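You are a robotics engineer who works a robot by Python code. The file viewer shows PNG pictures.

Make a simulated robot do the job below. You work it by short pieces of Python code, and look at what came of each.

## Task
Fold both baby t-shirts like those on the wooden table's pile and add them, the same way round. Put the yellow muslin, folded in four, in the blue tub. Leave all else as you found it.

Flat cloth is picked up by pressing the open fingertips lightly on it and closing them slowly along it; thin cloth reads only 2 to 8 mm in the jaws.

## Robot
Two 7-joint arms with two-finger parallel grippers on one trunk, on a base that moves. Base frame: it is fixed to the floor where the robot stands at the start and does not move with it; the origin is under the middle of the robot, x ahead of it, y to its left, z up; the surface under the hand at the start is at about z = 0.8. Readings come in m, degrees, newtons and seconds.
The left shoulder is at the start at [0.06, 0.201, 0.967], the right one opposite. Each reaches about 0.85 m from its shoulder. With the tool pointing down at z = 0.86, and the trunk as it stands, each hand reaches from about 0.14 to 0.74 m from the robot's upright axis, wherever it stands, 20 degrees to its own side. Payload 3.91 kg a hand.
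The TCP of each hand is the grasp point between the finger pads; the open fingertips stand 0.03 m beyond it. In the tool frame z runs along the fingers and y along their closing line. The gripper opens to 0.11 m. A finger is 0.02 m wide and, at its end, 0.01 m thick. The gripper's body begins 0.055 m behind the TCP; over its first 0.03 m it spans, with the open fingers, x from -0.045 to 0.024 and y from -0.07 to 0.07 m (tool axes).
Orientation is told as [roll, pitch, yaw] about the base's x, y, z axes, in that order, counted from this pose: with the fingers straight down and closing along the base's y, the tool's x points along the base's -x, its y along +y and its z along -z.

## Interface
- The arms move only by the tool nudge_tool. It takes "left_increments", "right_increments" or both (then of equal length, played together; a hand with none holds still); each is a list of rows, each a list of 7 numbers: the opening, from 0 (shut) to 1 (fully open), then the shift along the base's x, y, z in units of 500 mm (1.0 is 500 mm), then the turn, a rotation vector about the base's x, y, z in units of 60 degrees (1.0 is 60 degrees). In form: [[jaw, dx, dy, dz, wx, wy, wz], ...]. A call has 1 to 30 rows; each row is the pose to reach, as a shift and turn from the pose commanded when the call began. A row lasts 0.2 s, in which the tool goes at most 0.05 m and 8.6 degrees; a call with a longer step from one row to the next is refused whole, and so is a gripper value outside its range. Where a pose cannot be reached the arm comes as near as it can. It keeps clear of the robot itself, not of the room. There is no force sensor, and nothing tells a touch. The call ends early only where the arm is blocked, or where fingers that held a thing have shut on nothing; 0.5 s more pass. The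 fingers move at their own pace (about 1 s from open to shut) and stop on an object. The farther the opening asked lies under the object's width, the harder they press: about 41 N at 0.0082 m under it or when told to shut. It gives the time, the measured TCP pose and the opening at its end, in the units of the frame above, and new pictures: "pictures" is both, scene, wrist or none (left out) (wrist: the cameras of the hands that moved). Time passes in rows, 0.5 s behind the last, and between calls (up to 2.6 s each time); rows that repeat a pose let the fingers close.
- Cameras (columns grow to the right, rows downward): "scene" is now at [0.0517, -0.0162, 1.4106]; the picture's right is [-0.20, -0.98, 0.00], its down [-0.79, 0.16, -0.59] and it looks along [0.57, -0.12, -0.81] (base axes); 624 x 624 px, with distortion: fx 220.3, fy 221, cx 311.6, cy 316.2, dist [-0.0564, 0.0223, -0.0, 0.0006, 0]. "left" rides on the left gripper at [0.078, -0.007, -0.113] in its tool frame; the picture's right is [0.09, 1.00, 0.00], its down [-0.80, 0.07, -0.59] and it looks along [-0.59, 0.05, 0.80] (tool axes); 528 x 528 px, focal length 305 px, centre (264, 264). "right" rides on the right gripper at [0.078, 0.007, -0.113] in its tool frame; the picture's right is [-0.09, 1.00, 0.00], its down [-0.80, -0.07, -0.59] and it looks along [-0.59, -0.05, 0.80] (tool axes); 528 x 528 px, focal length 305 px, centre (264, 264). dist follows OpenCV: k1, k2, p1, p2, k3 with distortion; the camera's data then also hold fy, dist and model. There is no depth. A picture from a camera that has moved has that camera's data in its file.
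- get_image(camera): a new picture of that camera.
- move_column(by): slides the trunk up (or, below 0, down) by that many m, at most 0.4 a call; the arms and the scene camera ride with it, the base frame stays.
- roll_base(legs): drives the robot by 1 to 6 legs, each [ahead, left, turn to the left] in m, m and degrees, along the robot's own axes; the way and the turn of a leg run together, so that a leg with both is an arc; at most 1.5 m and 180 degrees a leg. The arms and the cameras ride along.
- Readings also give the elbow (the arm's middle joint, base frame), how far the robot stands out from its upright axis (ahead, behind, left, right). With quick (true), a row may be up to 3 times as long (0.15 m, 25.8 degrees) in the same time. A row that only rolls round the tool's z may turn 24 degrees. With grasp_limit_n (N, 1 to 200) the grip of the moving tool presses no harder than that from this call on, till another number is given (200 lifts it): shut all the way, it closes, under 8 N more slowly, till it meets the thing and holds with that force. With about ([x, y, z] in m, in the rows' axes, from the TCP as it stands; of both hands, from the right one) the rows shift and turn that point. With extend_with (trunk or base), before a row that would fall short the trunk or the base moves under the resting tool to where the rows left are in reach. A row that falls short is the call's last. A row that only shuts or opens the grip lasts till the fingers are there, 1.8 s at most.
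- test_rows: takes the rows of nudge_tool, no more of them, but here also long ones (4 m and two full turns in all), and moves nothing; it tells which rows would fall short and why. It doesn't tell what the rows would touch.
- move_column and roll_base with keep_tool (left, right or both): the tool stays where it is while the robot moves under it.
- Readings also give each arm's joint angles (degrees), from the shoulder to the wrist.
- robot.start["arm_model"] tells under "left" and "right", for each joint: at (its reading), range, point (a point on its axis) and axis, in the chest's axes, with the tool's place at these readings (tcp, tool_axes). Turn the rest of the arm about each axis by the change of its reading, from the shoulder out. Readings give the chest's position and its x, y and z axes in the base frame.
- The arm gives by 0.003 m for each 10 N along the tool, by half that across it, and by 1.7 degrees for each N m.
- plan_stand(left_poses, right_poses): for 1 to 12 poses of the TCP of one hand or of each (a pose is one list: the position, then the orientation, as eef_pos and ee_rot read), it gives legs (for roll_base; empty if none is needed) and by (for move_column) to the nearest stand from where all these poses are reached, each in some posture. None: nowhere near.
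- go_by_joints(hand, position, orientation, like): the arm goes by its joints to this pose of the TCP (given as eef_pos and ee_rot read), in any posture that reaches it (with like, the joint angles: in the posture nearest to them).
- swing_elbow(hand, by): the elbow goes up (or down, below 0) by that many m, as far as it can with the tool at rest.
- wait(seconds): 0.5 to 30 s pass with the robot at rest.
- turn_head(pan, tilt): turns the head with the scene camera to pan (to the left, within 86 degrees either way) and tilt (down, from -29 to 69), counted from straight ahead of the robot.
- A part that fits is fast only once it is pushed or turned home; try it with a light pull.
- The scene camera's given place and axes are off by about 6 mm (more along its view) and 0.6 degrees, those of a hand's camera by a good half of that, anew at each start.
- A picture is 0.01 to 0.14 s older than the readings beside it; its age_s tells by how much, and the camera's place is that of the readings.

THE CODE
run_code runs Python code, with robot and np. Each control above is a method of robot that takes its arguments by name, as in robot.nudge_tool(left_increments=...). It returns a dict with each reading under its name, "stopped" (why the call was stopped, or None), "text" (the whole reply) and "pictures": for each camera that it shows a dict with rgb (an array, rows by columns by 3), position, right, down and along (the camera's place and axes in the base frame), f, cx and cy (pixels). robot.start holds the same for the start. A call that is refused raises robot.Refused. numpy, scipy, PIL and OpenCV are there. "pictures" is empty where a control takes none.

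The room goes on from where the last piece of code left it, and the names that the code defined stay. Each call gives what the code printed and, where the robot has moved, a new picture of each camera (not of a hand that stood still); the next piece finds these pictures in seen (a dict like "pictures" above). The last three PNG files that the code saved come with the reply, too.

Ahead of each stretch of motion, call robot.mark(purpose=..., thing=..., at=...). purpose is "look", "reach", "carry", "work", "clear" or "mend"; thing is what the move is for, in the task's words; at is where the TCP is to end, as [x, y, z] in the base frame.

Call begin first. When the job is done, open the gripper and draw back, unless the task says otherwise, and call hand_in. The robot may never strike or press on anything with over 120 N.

Request:
begin()

```text
The code runs in /workdir/runs/start0.
time: 0.0
left_eef_pos: [0.5495, 0.2171, 1.0041]
left_ee_rot: [0.0, 0.0, 0.0]
left_gripper_width: 0.11
left_joint angles: [-9.2, 32.9, -2.0, 66.2, -18.9, 83.8, 10.0]
left_elbow: [0.241, 0.271, 1.244]
right_eef_pos: [0.5317, -0.209, 1.0237]
right_ee_rot: [-0.1, -0.1, -0.1]
right_gripper_width: 0.11
right_joint angles: [-14.6, 29.8, -7.5, 68.5, -16.3, 84.9, 10.0]
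right_elbow: [0.222, -0.262, 1.257]
trunk travel left (down, up): [-0.411, 0.179]
robot x, y, heading: [-0.0016, -0.0021, -0.3]
stands out: [0.6, 0.29, 0.34, 0.33]
chest position: [0.0022, -0.0, 0.9668]
chest axes: [[1.0, 0.0, -0.0023], [0.0, 1.0, 0.0], [0.0023, 0.0, 1.0]]
head pan, tilt: [-11.6, 54.0]
at 0 s; pictures: scene, right, left
```

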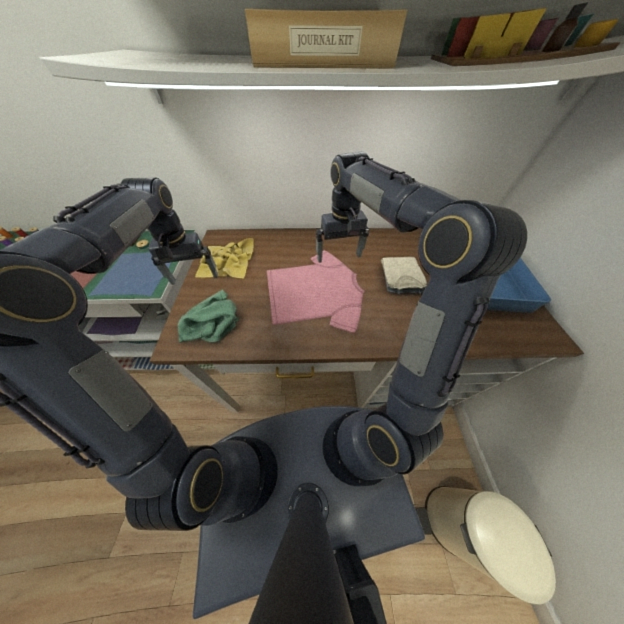

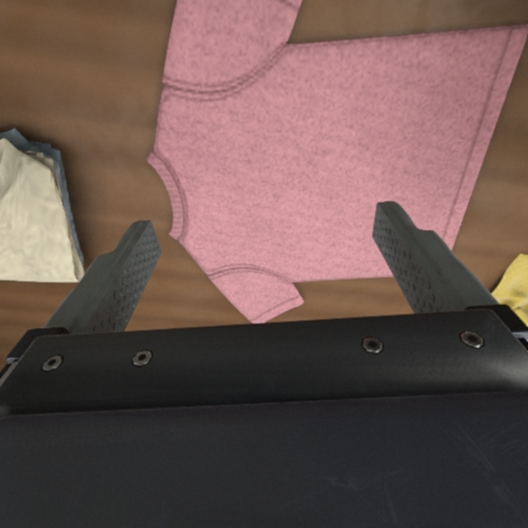

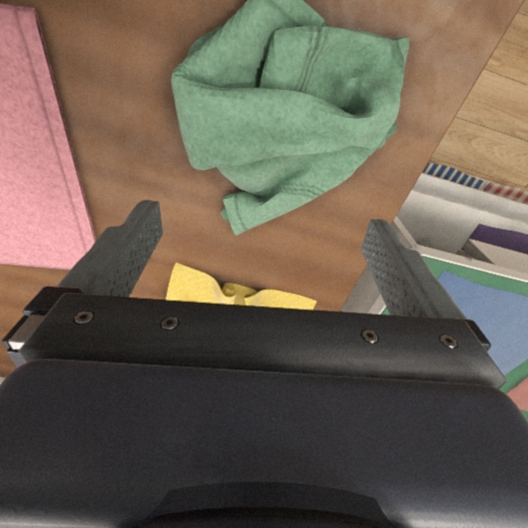

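```python
import numpy as np, cv2, json
from PIL import Image
print(robot.start.keys())
for k,v in robot.start.items():
    if k!='pictures': print(k, v)
for c,p in robot.start['pictures'].items():
    print(c, {k:v for k,v in p.items() if k!='rgb'})
p=robot.start['pictures']['scene']
im=Image.fromarray(p['rgb']).crop((140,200,600,400)).resize((1840,800),Image.LANCZOS); im.save('a.png')
```

```text
dict_keys(['stopped', 'text', 'time', 'left_eef_pos', 'left_ee_rot', 'left_gripper_width', 'left_joint angles', 'left_elbow', 'right_eef_pos', 'right_ee_rot', 'right_gripper_width', 'right_joint angles', 'right_elbow', 'trunk travel left (down, up)', 'robot x, y, heading', 'stands out', 'chest position', 'chest axes', 'head pan, tilt', 'pictures', 'arm_model'])
stopped None
text time: 0.0
left_eef_pos: [0.5495, 0.2171, 1.0041]
left_ee_rot: [0.0, 0.0, 0.0]
left_gripper_width: 0.11
left_joint angles: [-9.2, 32.9, -2.0, 66.2, -18.9, 83.8, 10.0]
left_elbow: [0.241, 0.271, 1.244]
right_eef_pos: [0.5317, -0.209, 1.0237]
right_ee_rot: [-0.1, -0.1, -0.1]
right_gripper_width: 0.11
right_joint angles: [-14.6, 29.8, -7.5, 68.5, -16.3, 84.9, 10.0]
right_elbow: [0.222, -0.262, 1.257]
trunk travel left (down, up): [-0.411, 0.179]
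robot x, y, heading: [-0.0016, -0.0021, -0.3]
stands out: [0.6, 0.29, 0.34, 0.33]
chest position: [0.0022, -0.0, 0.9668]
chest axes: [[1.0, 0.0, -0.0023], [0.0, 1.0, 0.0], [0.0023, 0.0, 1.0]]
head pan, tilt: [-11.6, 54.0]
time 0.0
left_eef_pos [0.5495, 0.2171, 1.0041]
left_ee_rot [0.0, 0.0, 0.0]
left_gripper_width 0.11
left_joint angles [-9.2, 32.9, -2.0, 66.2, -18.9, 83.8, 10.0]
left_elbow [0.241, 0.271, 1.244]
right_eef_pos [0.5317, -0.209, 1.0237]
right_ee_rot [-0.1, -0.1, -0.1]
right_gripper_width 0.11
right_joint angles [-14.6, 29.8, -7.5, 68.5, -16.3, 84.9, 10.0]
right_elbow [0.222, -0.262, 1.257]
trunk travel left (down, up) [-0.411, 0.179]
robot x, y, heading [-0.0016, -0.0021, -0.3]
stands out [0.6, 0.29, 0.34, 0.33]
chest position [0.0022, -0.0, 0.9668]
chest axes [[1.0, 0.0, -0.0023], [0.0, 1.0, 0.0], [0.0023, 0.0, 1.0]]
head pan, tilt [-11.6, 54.0]
arm_model {'left': {'at': [-9.2, 32.94, -2.01, 66.2, -18.89, 83.85, 9.99], 'range': [[-129.0, 129.0], [-84.0, 118.0], [-147.0, 147.0], [2.0, 152.0], [-164.0, 164.0], [-115.0, 115.0], [-172.0, 172.0]], 'point': [[0.0581, 0.1462, -0.1508], [0.0578, 0.2014, 0.0004], [0.112, 0.2223, 0.0835], [0.2386, 0.271, 0.2773], [0.3364, 0.2538, 0.267], [0.5442, 0.2171, 0.2451], [0.5444, 0.2171, 0.1751]], 'axis': [[-0.0021, 0.3429, 0.9394], [0.1607, 0.9273, -0.3381], [-0.5348, -0.2061, -0.8195], [0.1315, 0.9377, -0.3216], [-0.9795, 0.1729, 0.1035], [0.1738, 0.9848, 0.0004], [-0.0038, 0.0002, 1.0]], 'slides': [False, False, False, False, False, False, False], 'tcp': [0.545, 0.2171, 0.0401], 'tool_axes': [[-1.0, 0.0003, -0.0038], [0.0003, 1.0, -0.0002], [0.0038, -0.0002, -1.0]]}, 'right': {'at': [-14.63, 29.78, -7.47, 68.48, -16.32, 84.86, 10.01], 'range': [[-129.0, 129.0], [-84.0, 118.0], [-147.0, 147.0], [2.0, 152.0], [-164.0, 164.0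], [-115.0, 115.0], [-172.0, 172.0]], 'point': [[0.0581, -0.1462, -0.1508], [0.0578, -0.2014, 0.0004], [0.1063, -0.2197, 0.0875], [0.2196, -0.2622, 0.2908], [0.3176, -0.2451, 0.2824], [0.5259, -0.2088, 0.2646], [0.5263, -0.2089, 0.1946]], 'axis': [[0.0021, 0.3429, -0.9394], [-0.2533, 0.9089, 0.3312], [0.4787, -0.1798, 0.8594], [-0.1418, 0.9501, 0.2778], [0.9817, 0.1711, -0.0841], [-0.1719, 0.9851, -0.0022], [0.0058, -0.0013, -1.0]], 'slides': [False, False, False, False, False, False, False], 'tcp': [0.5271, -0.2091, 0.0596], 'tool_axes': [[-1.0, 0.0018, -0.0058], [0.0018, 1.0, -0.0013], [0.0058, -0.0013, -1.0]]}}
scene {'position': array([ 0.0517, -0.0162,  1.4106]), 'right': array([-2.015e-01, -9.795e-01,  5.000e-04]), 'down': array([-0.7935,  0.163 , -0.5863]), 'along': array([ 0.5742, -0.1185, -0.8101]), 'f': 220.3, 'cx': 311.6, 'cy': 316.2, 'fy': 221.0, 'dist': array([-0.0564,  0.0223, -0.    ,  0.0006,  0.    ]), 'model': 'radial', 'age_s': 0.114}
right {'position': array([ 0.4528, -0.2017,  1.1367]), 'right': array([ 0.0916,  0.9958, -0.0011]), 'down': array([ 0.7998, -0.0729,  0.5959]), 'along': array([ 0.5933, -0.0554, -0.8031]), 'f': 305.2, 'cx': 264.0, 'cy': 264.0, 'age_s': 0.081}
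left {'position': array([0.471 , 0.2113, 1.1175]), 'right': array([-8.600e-02,  9.962e-01,  1.000e-04]), 'down': array([0.8013, 0.0691, 0.5943]), 'along': array([ 0.5921,  0.0512, -0.8043]), 'f': 305.2, 'cx': 264.0, 'cy': 264.0, 'age_s': 0.084}
at 0 s; pictures: a.png
```

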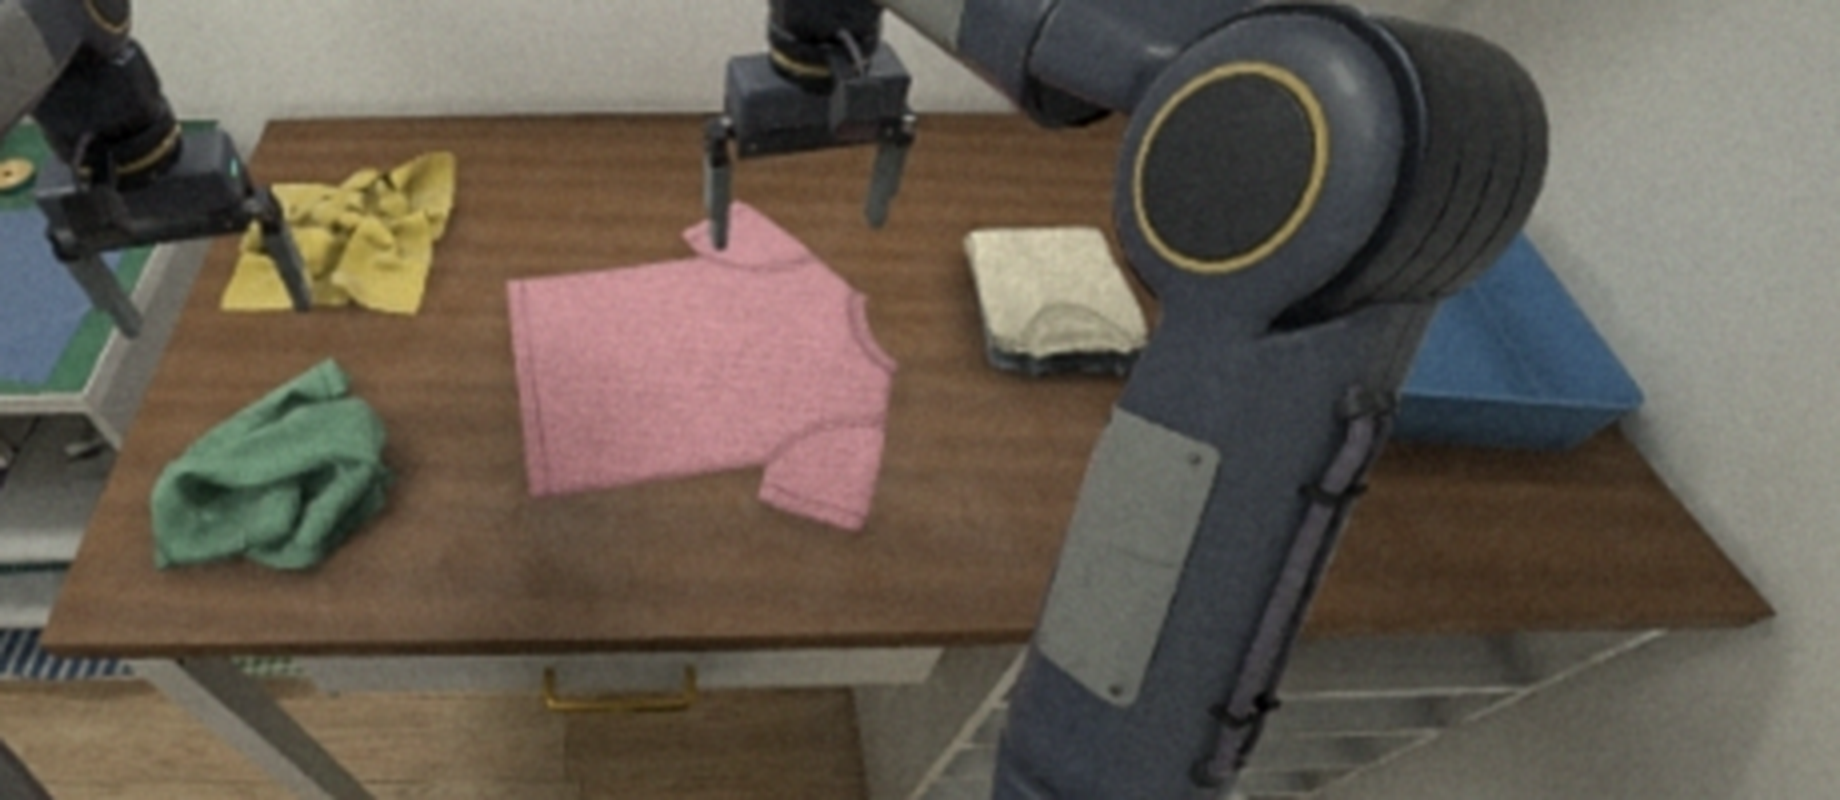

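```python
from scipy.spatial.transform import Rotation as Rot
def proj(p,P):
    P=np.asarray(P,float); d=P-np.asarray(p['position'])
    z=d@np.asarray(p['along']); x=d@np.asarray(p['right'])/z; y=d@np.asarray(p['down'])/z
    if 'dist' in p and p['dist'] is not None:
        k1,k2,p1,p2,k3=p['dist']; r2=x*x+y*y; s=1+k1*r2+k2*r2*r2+k3*r2**3
        x,y=x*s+2*p1*x*y+p2*(r2+2*x*x), y*s+p1*(r2+2*y*y)+2*p2*x*y
    u=p['cx']+p['f']*x; v=p['cy']+p.get('fy',p['f'])*y
    u=np.where(z>0.01,u,-1e4); v=np.where(z>0.01,v,-1e4)
    return np.stack([u,v],-1)
def ray(p,u,v):
    x=(u-p['cx'])/p['f']; y=(v-p['cy'])/p.get('fy',p['f'])
    if 'dist' in p and p['dist'] is not None:
        q=cv2.undistortPointsIter(np.array([[[x,y]]],float),np.eye(3),np.array(p['dist'],float),None,None,(3,100,1e-9))[0,0]; x,y=q
    d=np.asarray(p['along'])+x*np.asarray(p['right'])+y*np.asarray(p['down'])
    return d/np.linalg.norm(d)
def hit(p,u,v,z=0.8):
    d=ray(p,u,v); o=np.asarray(p['position']); return o+d*(z-o[2])/d[2]
def tri(obs):
    A=np.zeros((3,3)); b=np.zeros(3)
    for p,u,v in obs:
        d=ray(p,u,v); M=np.eye(3)-np.outer(d,d); A+=M; b+=M@np.asarray(p['position'])
    X=np.linalg.solve(A,b)
    return X,[np.round(proj(p,X)-[u,v],1) for p,u,v in obs]
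def ortho(p,xr,yr,z=0.8,res=0.001,grid=0.05,name=None):
    xs=np.arange(xr[1],xr[0],-res); ys=np.arange(yr[1],yr[0],-res)
    X,Y=np.meshgrid(xs,ys,indexing='ij'); P=np.stack([X,Y,np.full_like(X,z)],-1)
    uv=proj(p,P).astype(np.float32)
    im=cv2.remap(np.ascontiguousarray(p['rgb']),uv[...,0],uv[...,1],cv2.INTER_CUBIC)
    if grid:
        ov=im.copy()
        for x in np.arange(np.ceil(xr[0]/grid)*grid,xr[1],grid):
            r=int(round((xr[1]-x)/res)); cv2.line(ov,(0,r),(im.shape[1],r),(255,255,255),1)
        for y in np.arange(np.ceil(yr[0]/grid)*grid,yr[1],grid):
            c=int(round((yr[1]-y)/res)); cv2.line(ov,(c,0),(c,im.shape[0]),(255,255,255),1)
        im=cv2.addWeighted(ov,0.25,im,0.75,0)
        for x in np.arange(np.ceil(xr[0]/grid)*grid,xr[1],grid):
            r=int(round((xr[1]-x)/res)); cv2.putText(im,'%.2f'%x,(2,r-2),0,0.4,(255,255,0),1)
        for y in np.arange(np.ceil(yr[0]/grid)*grid,yr[1],grid):
            c=int(round((yr[1]-y)/res)); cv2.putText(im,'%.2f'%y,(c+2,12),0,0.4,(0,255,255),1)
    if name: Image.fromarray(im).save(name)
    return im
S0=robot.start['pictures']
ortho(S0['scene'],(0.15,1.1),(-1.1,0.45),name='a.png');
ortho(S0['right'],(0.35,0.9),(-0.55,0.1),res=0.0007,name='b.png');
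ortho(S0['left'],(0.35,0.9),(-0.1,0.5),res=0.0007,name='c.png');
```

```text
at 0 s; pictures: a.png, b.png, c.png
```

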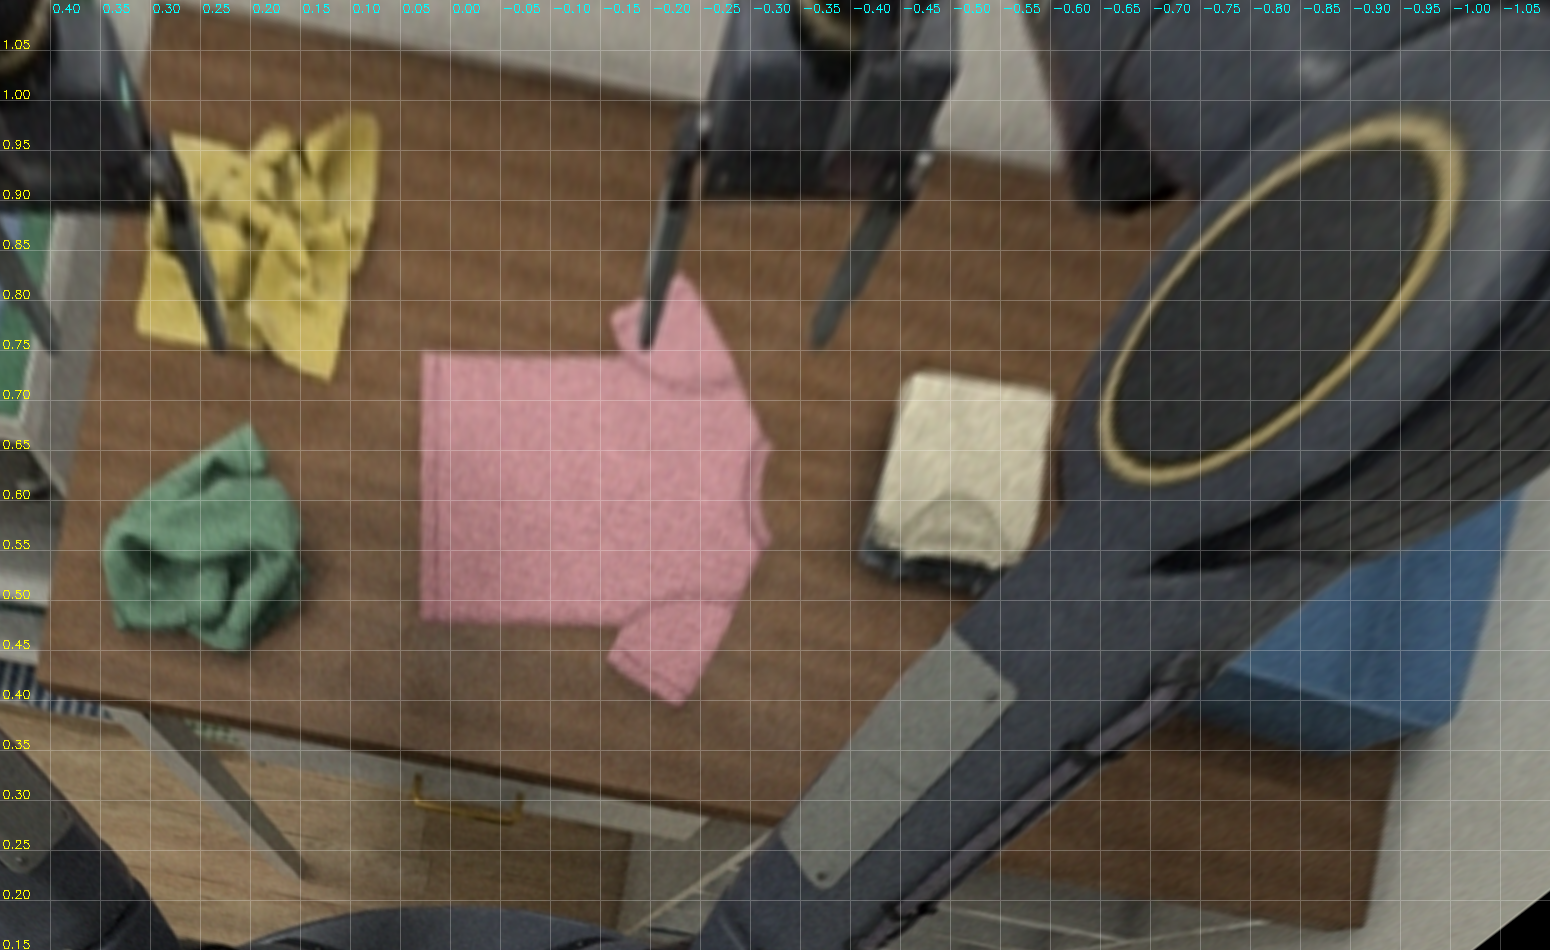

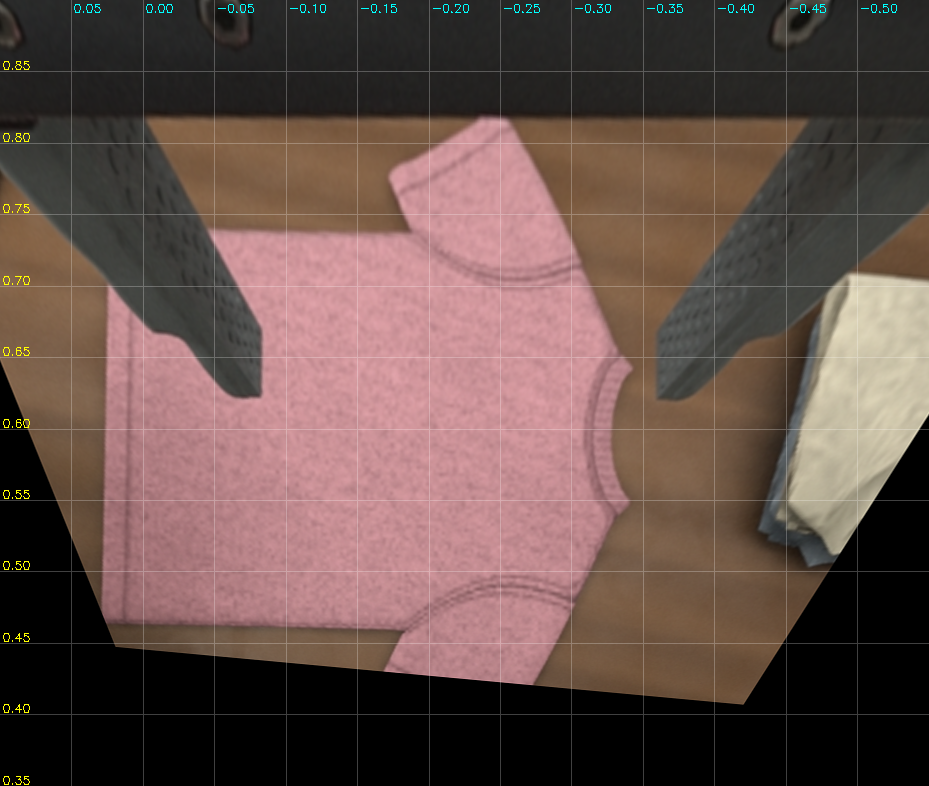

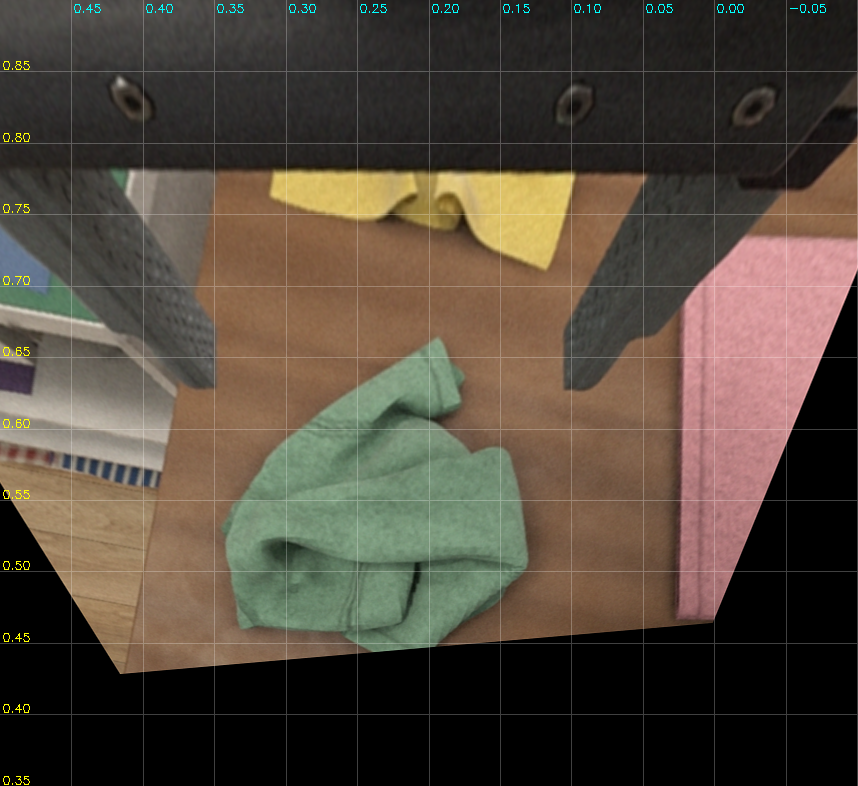

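```python
def zoom(p,box,s,name):
    im=Image.fromarray(p['rgb']).crop(box); im=im.resize((int(im.width*s),int(im.height*s)),Image.BICUBIC); im.save(name)
zoom(S0['scene'],(365,240,445,310),12,'a.png')
zoom(S0['right'],(0,100,220,320),4.5,'b.png')
zoom(S0['left'],(150,0,430,320),3.5,'c.png')
# triangulate from ortho readings
def via(p,x,y,z=0.8): 
    u,v=proj(p,[x,y,z]); return (p,u,v)
sc,ri,le=S0['scene'],S0['right'],S0['left']
def A(c,r): return 1.1-r*0.001, 0.45-c*0.001
def B(c,r): return 0.9-r*0.0007, 0.1-c*0.0007
def C(c,r): return 0.9-r*0.0007, 0.5-c*0.0007
print(tri([via(sc,*A(421,618)),via(ri,*B(103,622)),via(le,*C(677,619))]))
print(tri([via(ri,*B(103,622)),via(le,*C(677,619))]))
print(tri([via(sc,*A(771,447)),via(ri,*B(632,369))]))
print(tri([via(sc,*A(771,543)),via(ri,*B(629,502))]))
print(tri([via(sc,*A(622,625)),via(ri,*B(403,631))]))
print(tri([via(sc,*A(330,380)),via(le,*C(548,269))]))
print(tri([via(sc,*A(137,331)),via(le,*C(271,198))]))
print('pile',tri([via(sc,*A(915,373)),via(ri,*B(850,274))]))
```

```text
(array([0.4682894 , 0.02739808, 0.80794979]), [array([0.6, 2. ]), array([4. , 5.2]), array([-3.7,  2. ])])
(array([0.46563964, 0.02696556, 0.80130939]), [array([-0.6,  1.6]), array([-0.4, -1.8])])
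(array([ 0.62561788, -0.31851523,  0.82899   ]), [array([ 2.9, -0.6]), array([ 9.9, -0.7])])
(array([ 0.54430441, -0.3230937 ,  0.8168563 ]), [array([ 2.6, -0.7]), array([ 9.8, -0.4])])
(array([ 0.4614602 , -0.17556061,  0.8141503 ]), [array([2.4, 0.5]), array([8.7, 3.9])])
(array([0.70615511, 0.11829844, 0.81021394]), [array([-0.1,  0.5]), array([-0.8,  1.4])])
(array([0.74554267, 0.30362737, 0.8187182 ]), [array([-0.2,  0.3]), array([-0.8,  0.7])])
pile (array([ 0.63237337, -0.40542982,  0.8923932 ]), [array([ 1.3, -1.6]), array([ 6. , -4.9])])
at 0 s; pictures: a.png, b.png, c.png
```

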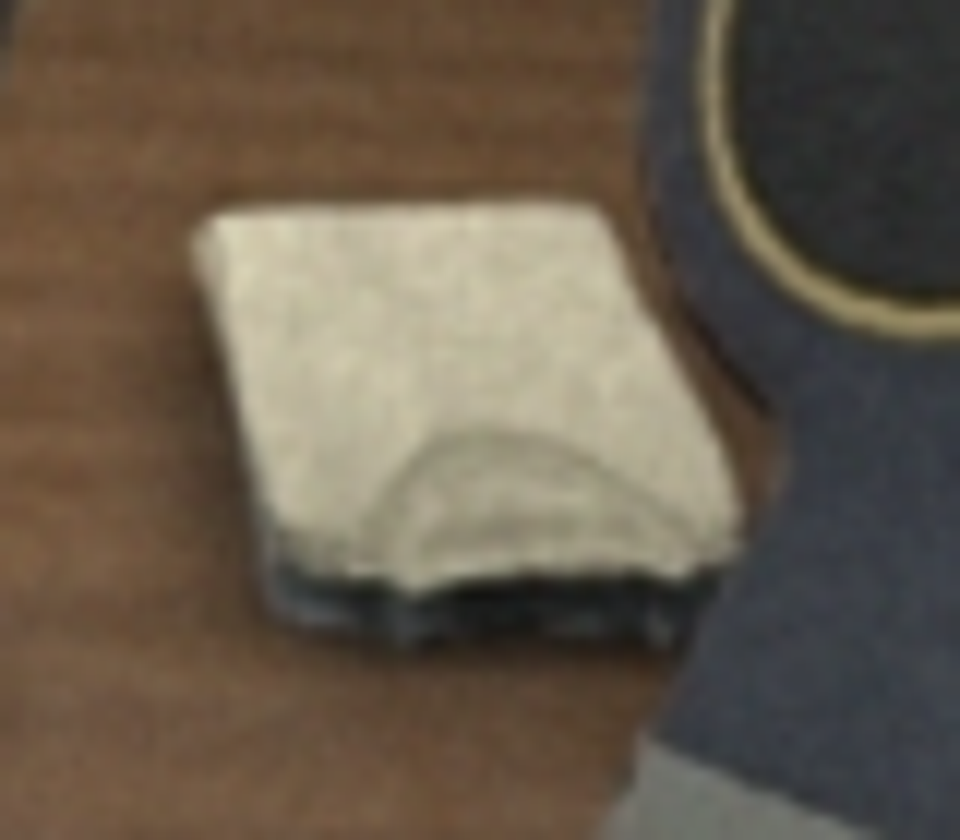

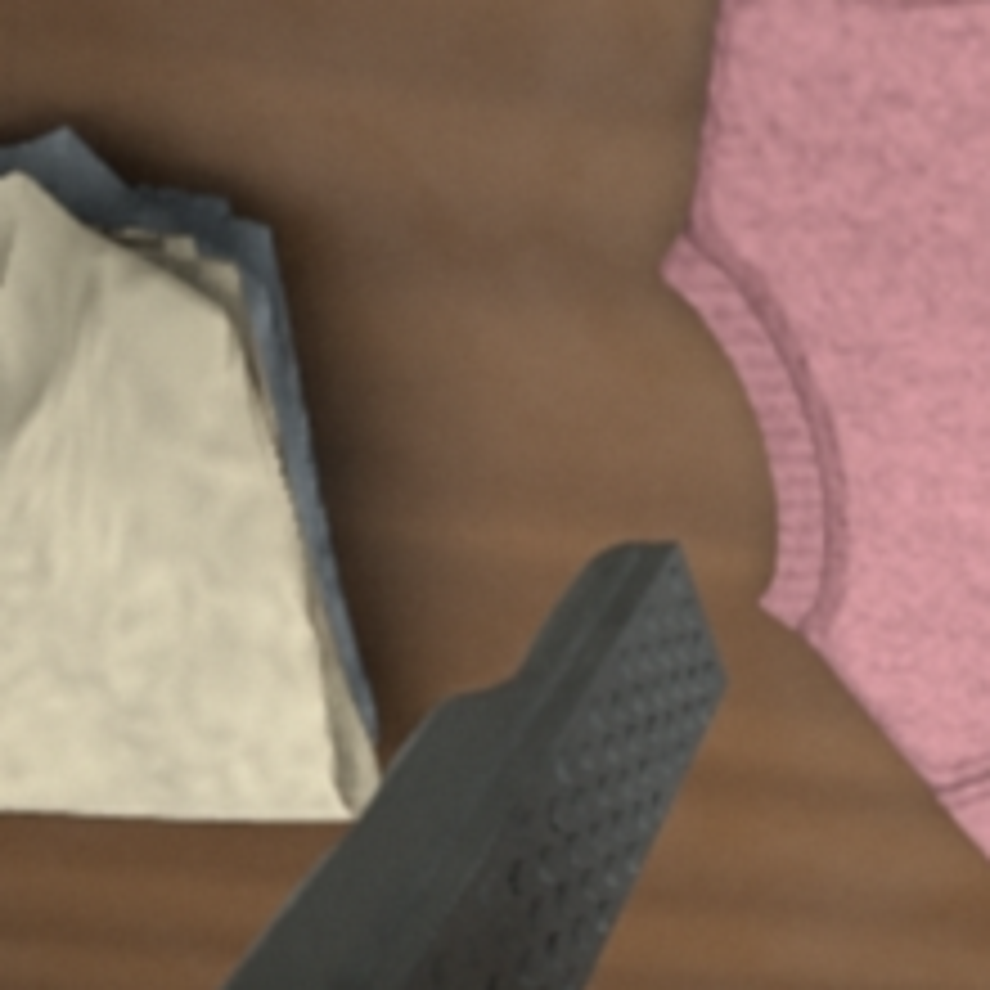

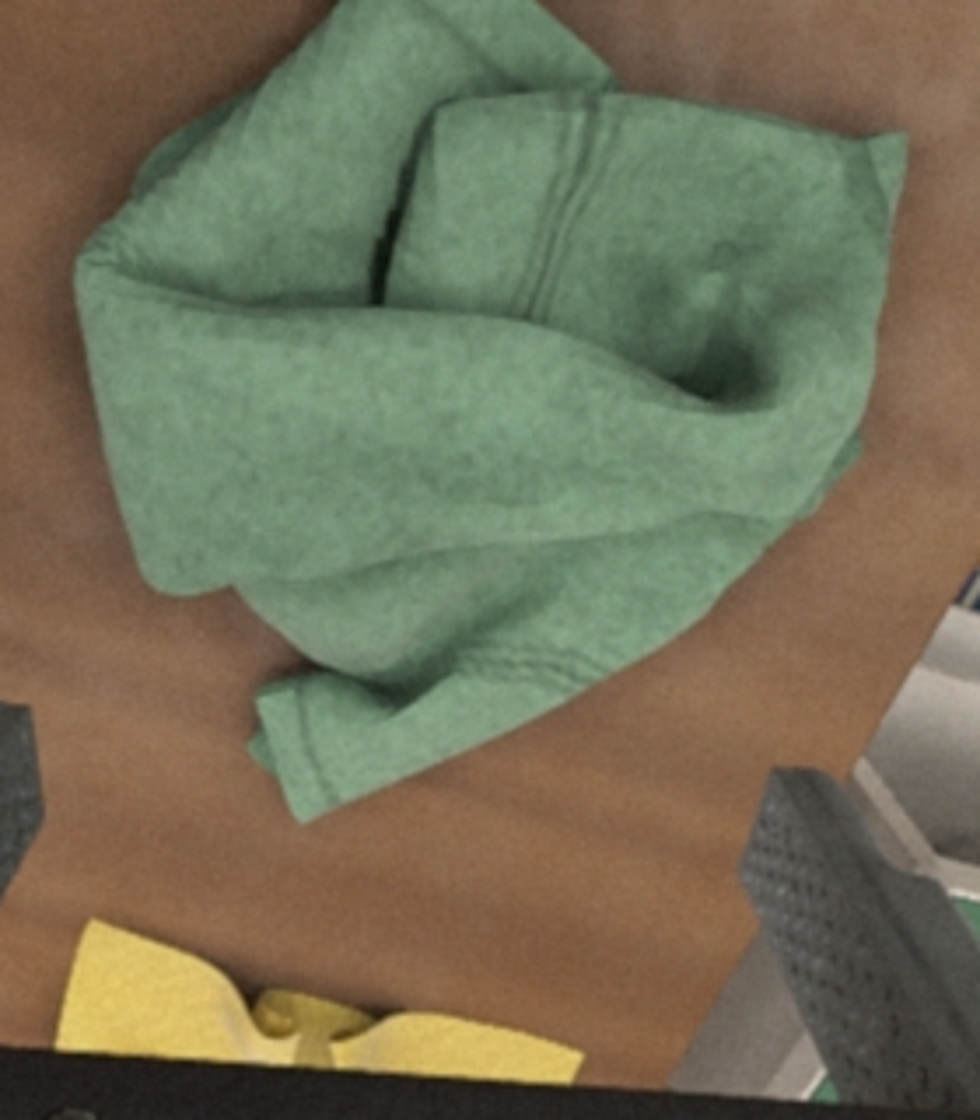

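```python
for z in (0.1,0.15,0.2,0.25,0.3,0.35):
    print(z,[np.round(hit(sc,u,v,z)[:2],3) for u,v in [(193,617),(424,540),(315,407),(240,430),(400,470)]])
print('floor: leg',hit(sc,240,411,0),'unit corner',hit(sc,358,408,0),'wall/floor',hit(sc,456,410,0),hit(sc,552,622,0),'bin',hit(sc,427,510,0))
R0=np.diag([-1.,1,-1])
def Rtool(rpy): return Rot.from_euler('xyz',rpy,degrees=True).as_matrix()@R0
def zoomg(p,box,s,name,pts=None,step=10):
    im=np.array(Image.fromarray(p['rgb']).crop(box).resize((int((box[2]-box[0])*s),int((box[3]-box[1])*s)),Image.BICUBIC))
    for u in range(-(-box[0]//step)*step,box[2],step):
        c=int((u-box[0]+0.5)*s); cv2.line(im,(c,0),(c,6),(255,255,0),1); cv2.putText(im,str(u),(c-10,18),0,0.35,(255,255,0),1)
    for v in range(-(-box[1]//step)*step,box[3],step):
        r=int((v-box[1]+0.5)*s); cv2.line(im,(0,r),(6,r),(255,255,0),1); cv2.putText(im,str(v),(8,r+4),0,0.35,(255,255,0),1)
    if pts is not None:
        for u,v in pts: cv2.circle(im,(int((u-box[0]+0.5)*s),int((v-box[1]+0.5)*s)),3,(255,0,0),1)
    Image.fromarray(im).save(name)
def tips(st,h,w=None):
    w=st[h+'_gripper_width'] if w is None else w
    R=Rtool(st[h+'_ee_rot']); o=np.array(st[h+'_eef_pos'])
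    return np.array([o+R@np.array([a,b*w/2,0.03]) for b in(-1,1) for a in(-0.01,0.01)])
st=robot.start
zoomg(sc,(140,220,380,300),7,'a.png',np.vstack([proj(sc,tips(st,'left')),proj(sc,tips(st,'right'))]))
zoomg(ri,(110,180,430,280),5,'b.png',proj(ri,tips(st,'right')))
zoomg(le,(110,180,430,280),5,'c.png',proj(le,tips(st,'left')))
```

```text
0.1 [array([-0.282,  0.505]), array([-0.284, -0.443]), array([ 0.353, -0.098]), array([0.315, 0.326]), array([-0.03 , -0.449])]
0.15 [array([-0.269,  0.485]), array([-0.271, -0.427]), array([ 0.341, -0.095]), array([0.305, 0.313]), array([-0.027, -0.432])]
0.2 [array([-0.257,  0.465]), array([-0.258, -0.411]), array([ 0.33 , -0.092]), array([0.295, 0.3  ]), array([-0.024, -0.416])]
0.25 [array([-0.244,  0.445]), array([-0.245, -0.394]), array([ 0.318, -0.089]), array([0.285, 0.287]), array([-0.021, -0.399])]
0.3 [array([-0.231,  0.425]), array([-0.232, -0.378]), array([ 0.307, -0.086]), array([0.275, 0.274]), array([-0.018, -0.383])]
0.35 [array([-0.218,  0.405]), array([-0.22 , -0.362]), array([ 0.296, -0.083]), array([0.265, 0.261]), array([-0.015, -0.366])]
floor: leg [0.44230394 0.3490886  0.        ] unit corner [ 0.31609289 -0.36144892  0.        ] wall/floor [ 0.17456065 -0.95154486  0.        ] [-0.57256282 -0.84312348  0.        ] bin [-0.21701646 -0.5428935   0.        ]
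at 0 s; pictures: a.png, b.png, c.png
```

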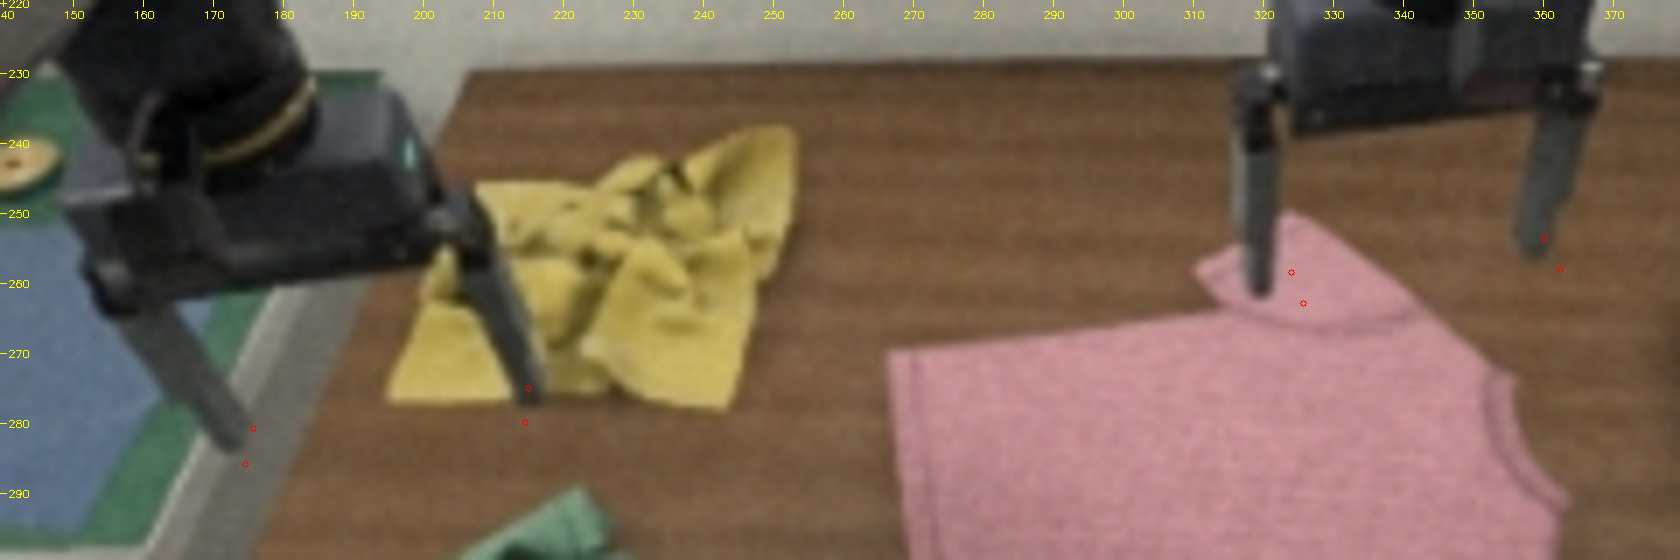

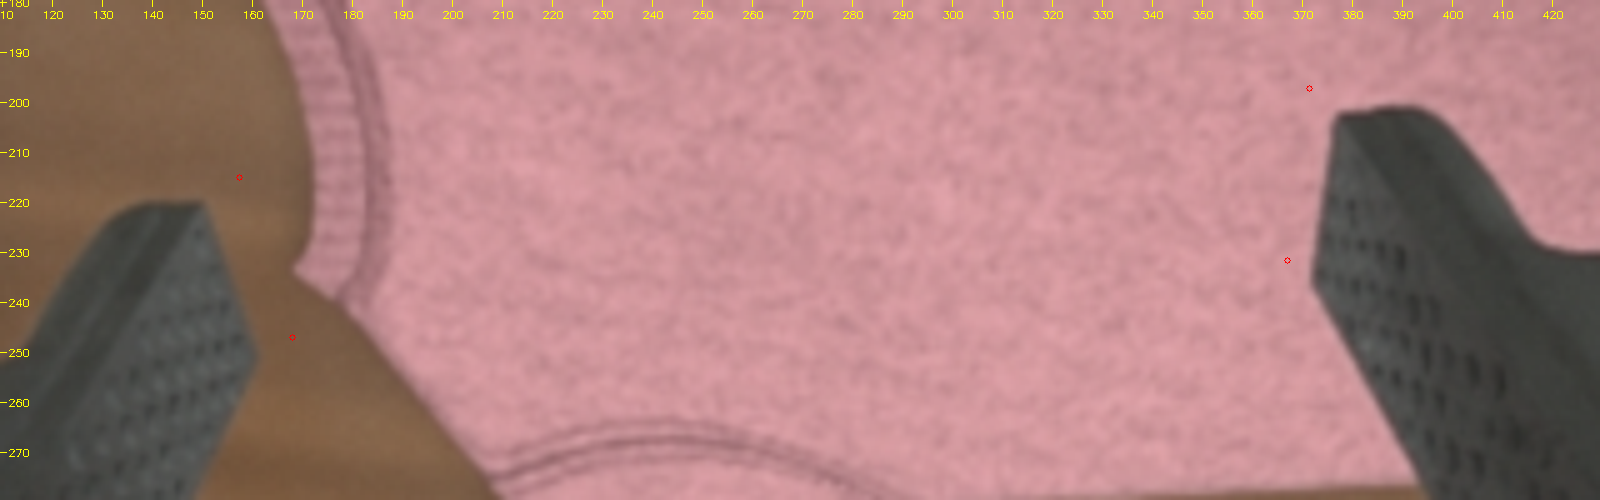

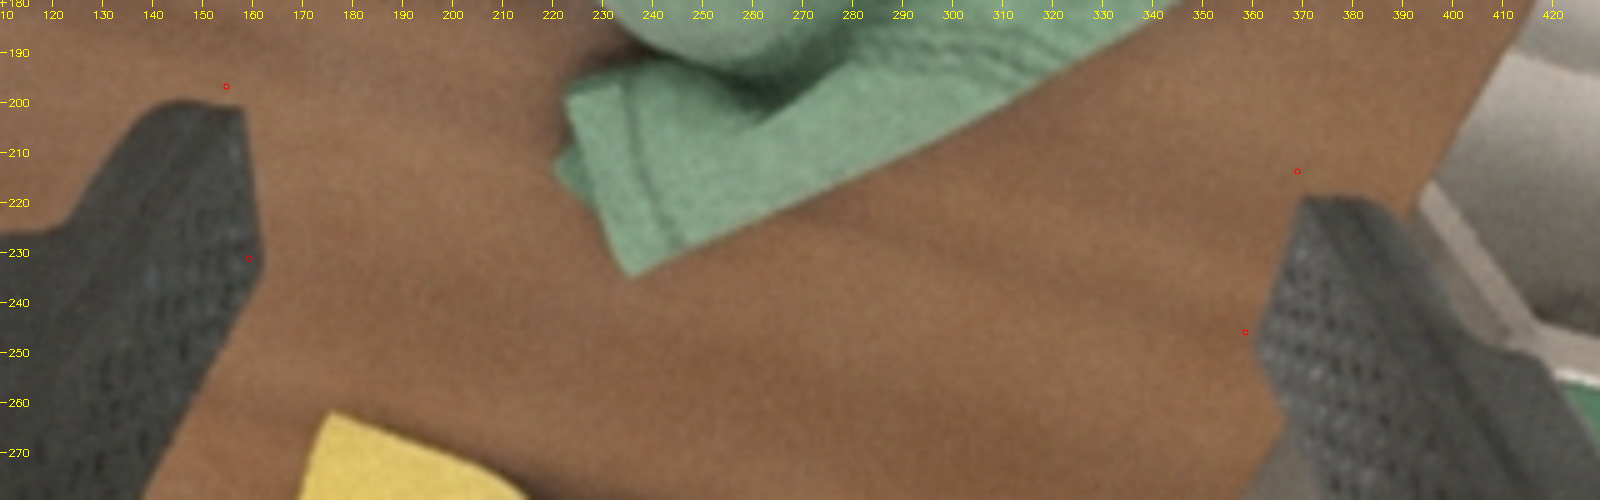

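```python
print('handle',hit(sc,295,377,0.72),'torso',hit(sc,315,407,0.8),hit(sc,315,407,0.72),hit(sc,355,409,0.8))
print(robot.plan_stand(left_poses=[[0.72,0.012,0.83,0,0,-90]],right_poses=[[0.785,-0.22,0.83,0,0,90]])['text'])
LOG=[dict(S0)]
robot.mark(purpose="reach",thing="pink baby t-shirt",at=[0.62,-0.209,1.02])
st=robot.roll_base(legs=[[0.09,0,0]])
print(st['text'])
```

```text
handle [ 0.31464704 -0.0156715   0.72      ] torso [ 0.19205979 -0.0545069   0.8       ] [ 0.21044955 -0.05952581  0.72      ] [ 0.16537916 -0.15705676  0.8       ]
legs: [[0.225, 0.0, 0.0]]
by: 0.1
time: 1.5
left_eef_pos: [0.6426, 0.216, 1.0036]
left_ee_rot: [0.0, 0.2, -0.1]
left_gripper_width: 0.11
left_joint angles: [-9.2, 33.0, -2.0, 66.1, -18.9, 83.9, 10.0]
left_elbow: [0.334, 0.27, 1.243]
right_eef_pos: [0.6242, -0.21, 1.0233]
right_ee_rot: [-0.1, 0.0, -0.2]
right_gripper_width: 0.11
right_joint angles: [-14.6, 29.9, -7.5, 68.4, -16.3, 85.0, 10.0]
right_elbow: [0.315, -0.262, 1.257]
trunk travel left (down, up): [-0.411, 0.179]
robot x, y, heading: [0.0903, -0.0009, -0.0]
stands out: [0.6, 0.29, 0.34, 0.33]
chest position: [0.0948, -0.0, 0.9667]
chest axes: [[1.0, -0.0019, -0.0027], [0.0019, 1.0, 0.0], [0.0027, 0.0, 1.0]]
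head pan, tilt: [-11.6, 54.0]
at 1 s; pictures: scene, right, left
```

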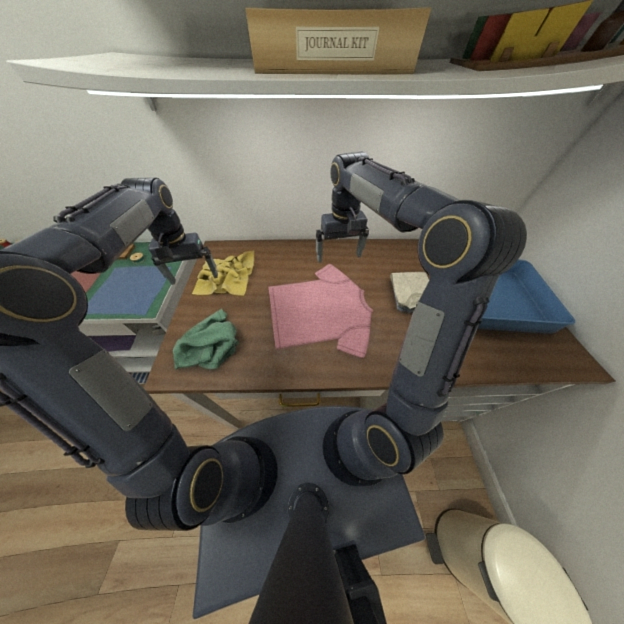

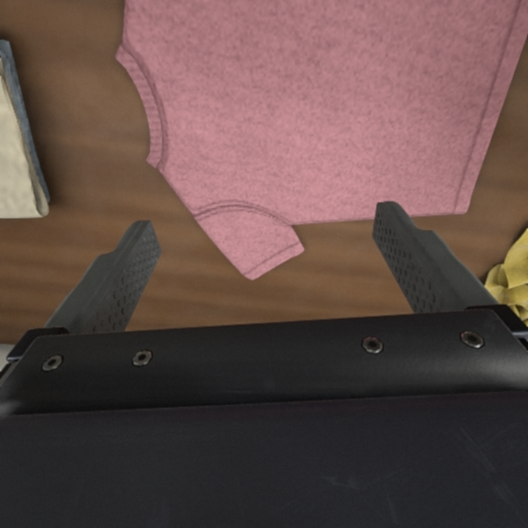

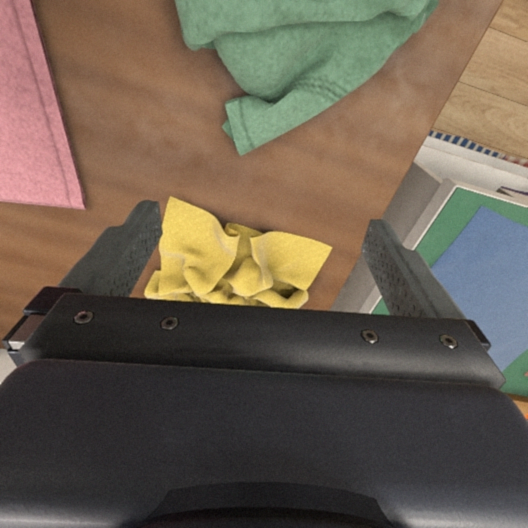

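```python
from scipy.optimize import least_squares
from scipy.ndimage import map_coordinates, gaussian_filter
LOG.append(dict(seen))
CAL={c:np.zeros(6) for c in('scene','left','right')}
def cal(p,c,par=None):
    par=CAL[c] if par is None else par
    M=np.stack([p['right'],p['down'],p['along']],1).astype(float)
    U,_,Vt=np.linalg.svd(M); M=U@Vt
    q=dict(p); q['position']=np.asarray(p['position'])+M@par[:3]
    M2=M@Rot.from_rotvec(par[3:]).as_matrix(); q['right'],q['down'],q['along']=M2[:,0],M2[:,1],M2[:,2]
    return q
# polygon of the pink shirt (x,y)
poly0=np.array([[0.466,0.027],[0.738,0.025],[0.738,-0.178],[0.783,-0.166],[0.82,-0.243],[0.655,-0.322],[0.548,-0.322],[0.39,-0.24],[0.43,-0.163],[0.466,-0.177]])
edges=[(0,1),(1,2),(2,3),(3,4),(4,5),(6,7),(7,8),(8,9),(9,0)]
def pinkness(rgb):
    f=rgb.astype(float); return gaussian_filter((f[...,2]-0.8*f[...,1])/(f.sum(-1)/3+10),0.6)
def edgepts(q,A,B,z,n=14,w=12):
    K=pinkness(q['rgb']); out=[]
    f=q['rgb'].astype(float)
    for t in np.linspace(0.15,0.85,n):
        P=np.r_[A+(B-A)*t,z]; u=proj(q,P); d=proj(q,P+np.r_[(B-A)*0.01,0])-u; d/=np.linalg.norm(d)+1e-9; nn=np.array([-d[1],d[0]])
        s=np.arange(-w,w+.01,0.25); pts=u+s[:,None]*nn
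        H,W=K.shape
        if pts.min()<1 or pts.max()>W-2: continue
        col=np.stack([map_coordinates(f[...,k],[pts[:,1],pts[:,0]],order=1) for k in range(3)],1)
        if (col[:,0]<1.15*col[:,1]).any(): continue
        v=map_coordinates(K,[pts[:,1],pts[:,0]],order=1); a,b=v[:4].mean(),v[-4:].mean()
        if abs(a-b)<0.12: continue
        fr=np.clip((v-b)/(a-b),0,1); k=np.argmax(fr<0.5); 
        out.append(pts[k])
    return out
obs=[]
for i,L in enumerate(LOG):
    for c in L:
        for e,(a,b) in enumerate(edges):
            for u in edgepts(cal(L[c],c),poly0[a],poly0[b],0.803,w=5 if c=='scene' else 16): obs.append((i,c,e,u))
print(len(obs))
tipobs={'right':[(150.5,220),(161,250.5),(376.5,202),(372,236)],'left':[(158.3,201),(162.5,234),(370,219),(360,249)]}
stip=[('left',[172.0,284.0],1,0.06),('left',[215.2,277.5],-1,0.06),('right',[319.8,262],1,0.06),('right',[358.5,256.5],-1,0.06)]
def res(x):
    par={c:x[6*k:6*k+6] for k,c in enumerate(('scene','left','right'))}; z=x[18]; tipz=x[19]; poly=x[20:].reshape(-1,2)
    Q={(i,c):cal(L[c],c,par[c]) for i,L in enumerate(LOG[:2]) for c in L}
    r=[]
    for i,c,e,u in obs:
        a,b=edges[e]; q=Q[i,c]; X=hit(q,u[0],u[1],z); d=poly[b]-poly[a]; d=d/np.linalg.norm(d)
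        dist=np.linalg.norm(X-q['position'])
        r.append(((X[0]-poly[a][0])*d[1]-(X[1]-poly[a][1])*d[0])/(dist/q['f'])/1.0)
    s0=robot.start
    for h in tipobs:
        R=Rtool(s0[h+'_ee_rot']); o=np.array(s0[h+'_eef_pos'])
        T=np.array([o+R@np.array([a,b*0.055,tipz]) for b in(-1,1) for a in(0.01,-0.01)])
        r+=list(((proj(Q[0,h],T)-np.array(tipobs[h]))/1.0).ravel())
    for h,u,b,w in stip:
        R=Rtool(s0[h+'_ee_rot']); o=np.array(s0[h+'_eef_pos'])
        r+=list((proj(Q[0,'scene'],o+R@np.array([0.01,b*w,tipz]))-u)/0.7)
    for c in par:
        k=1 if c=='scene' else 0.6
        r+=list(par[c][:3]/(k*np.array([0.004,0.004,0.008])))+list(par[c][3:]/(k*np.radians(0.5)))
    r+=[(tipz-0.03)/0.002]+list((poly-poly0).ravel()/0.05)
    return np.array(r)
x0=np.r_[np.zeros(18),0.803,0.03,poly0.ravel()]
sol=least_squares(res,x0,loss='soft_l1',x_scale=0.01); x=sol.x
np.set_printoptions(precision=4,suppress=True,linewidth=150)
print(x[:18].reshape(3,6),x[18:20],x[20:].reshape(-1,2),np.sqrt(np.mean(sol.fun**2)))
print('sd z',np.sqrt(np.diag(np.linalg.inv(sol.jac.T@sol.jac)))[18:20]); print(sol.fun[len(obs):len(obs)+24])
for k,c in enumerate(('scene','left','right')): CAL[c]=x[6*k:6*k+6].copy()
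ZT=x[18]
ortho(cal(seen['scene'],'scene'),(0.15,1.1),(-1.1,0.45),z=ZT,name='a.png');
```

```text
398
[[ 0.0007  0.0012 -0.019  -0.0096  0.0144  0.0012]
 [-0.0009 -0.0009 -0.0027  0.0009 -0.0015 -0.0034]
 [ 0.0002 -0.0024  0.0074  0.0013  0.0023 -0.0046]] [0.8001 0.0287] [[ 0.4646  0.024 ]
 [ 0.736   0.0201]
 [ 0.7323 -0.1848]
 [ 0.7725 -0.1705]
 [ 0.8204 -0.2521]
 [ 0.6582 -0.3289]
 [ 0.5438 -0.3305]
 [ 0.3725 -0.2461]
 [ 0.4229 -0.1648]
 [ 0.4609 -0.1823]] 0.45276706815366524
sd z [0.0024 0.002 ]
[-0.1481 -1.5006  0.8118  1.4533  0.1276 -0.9984 -0.5608  0.9627  0.059  -0.2816  0.1297  0.4912  0.1052 -0.9665 -0.2819  0.5489  0.0155  0.0628
 -0.3019  0.2051  0.5824 -0.3842  0.9385  0.0515]
at 1 s; pictures: a.png
```

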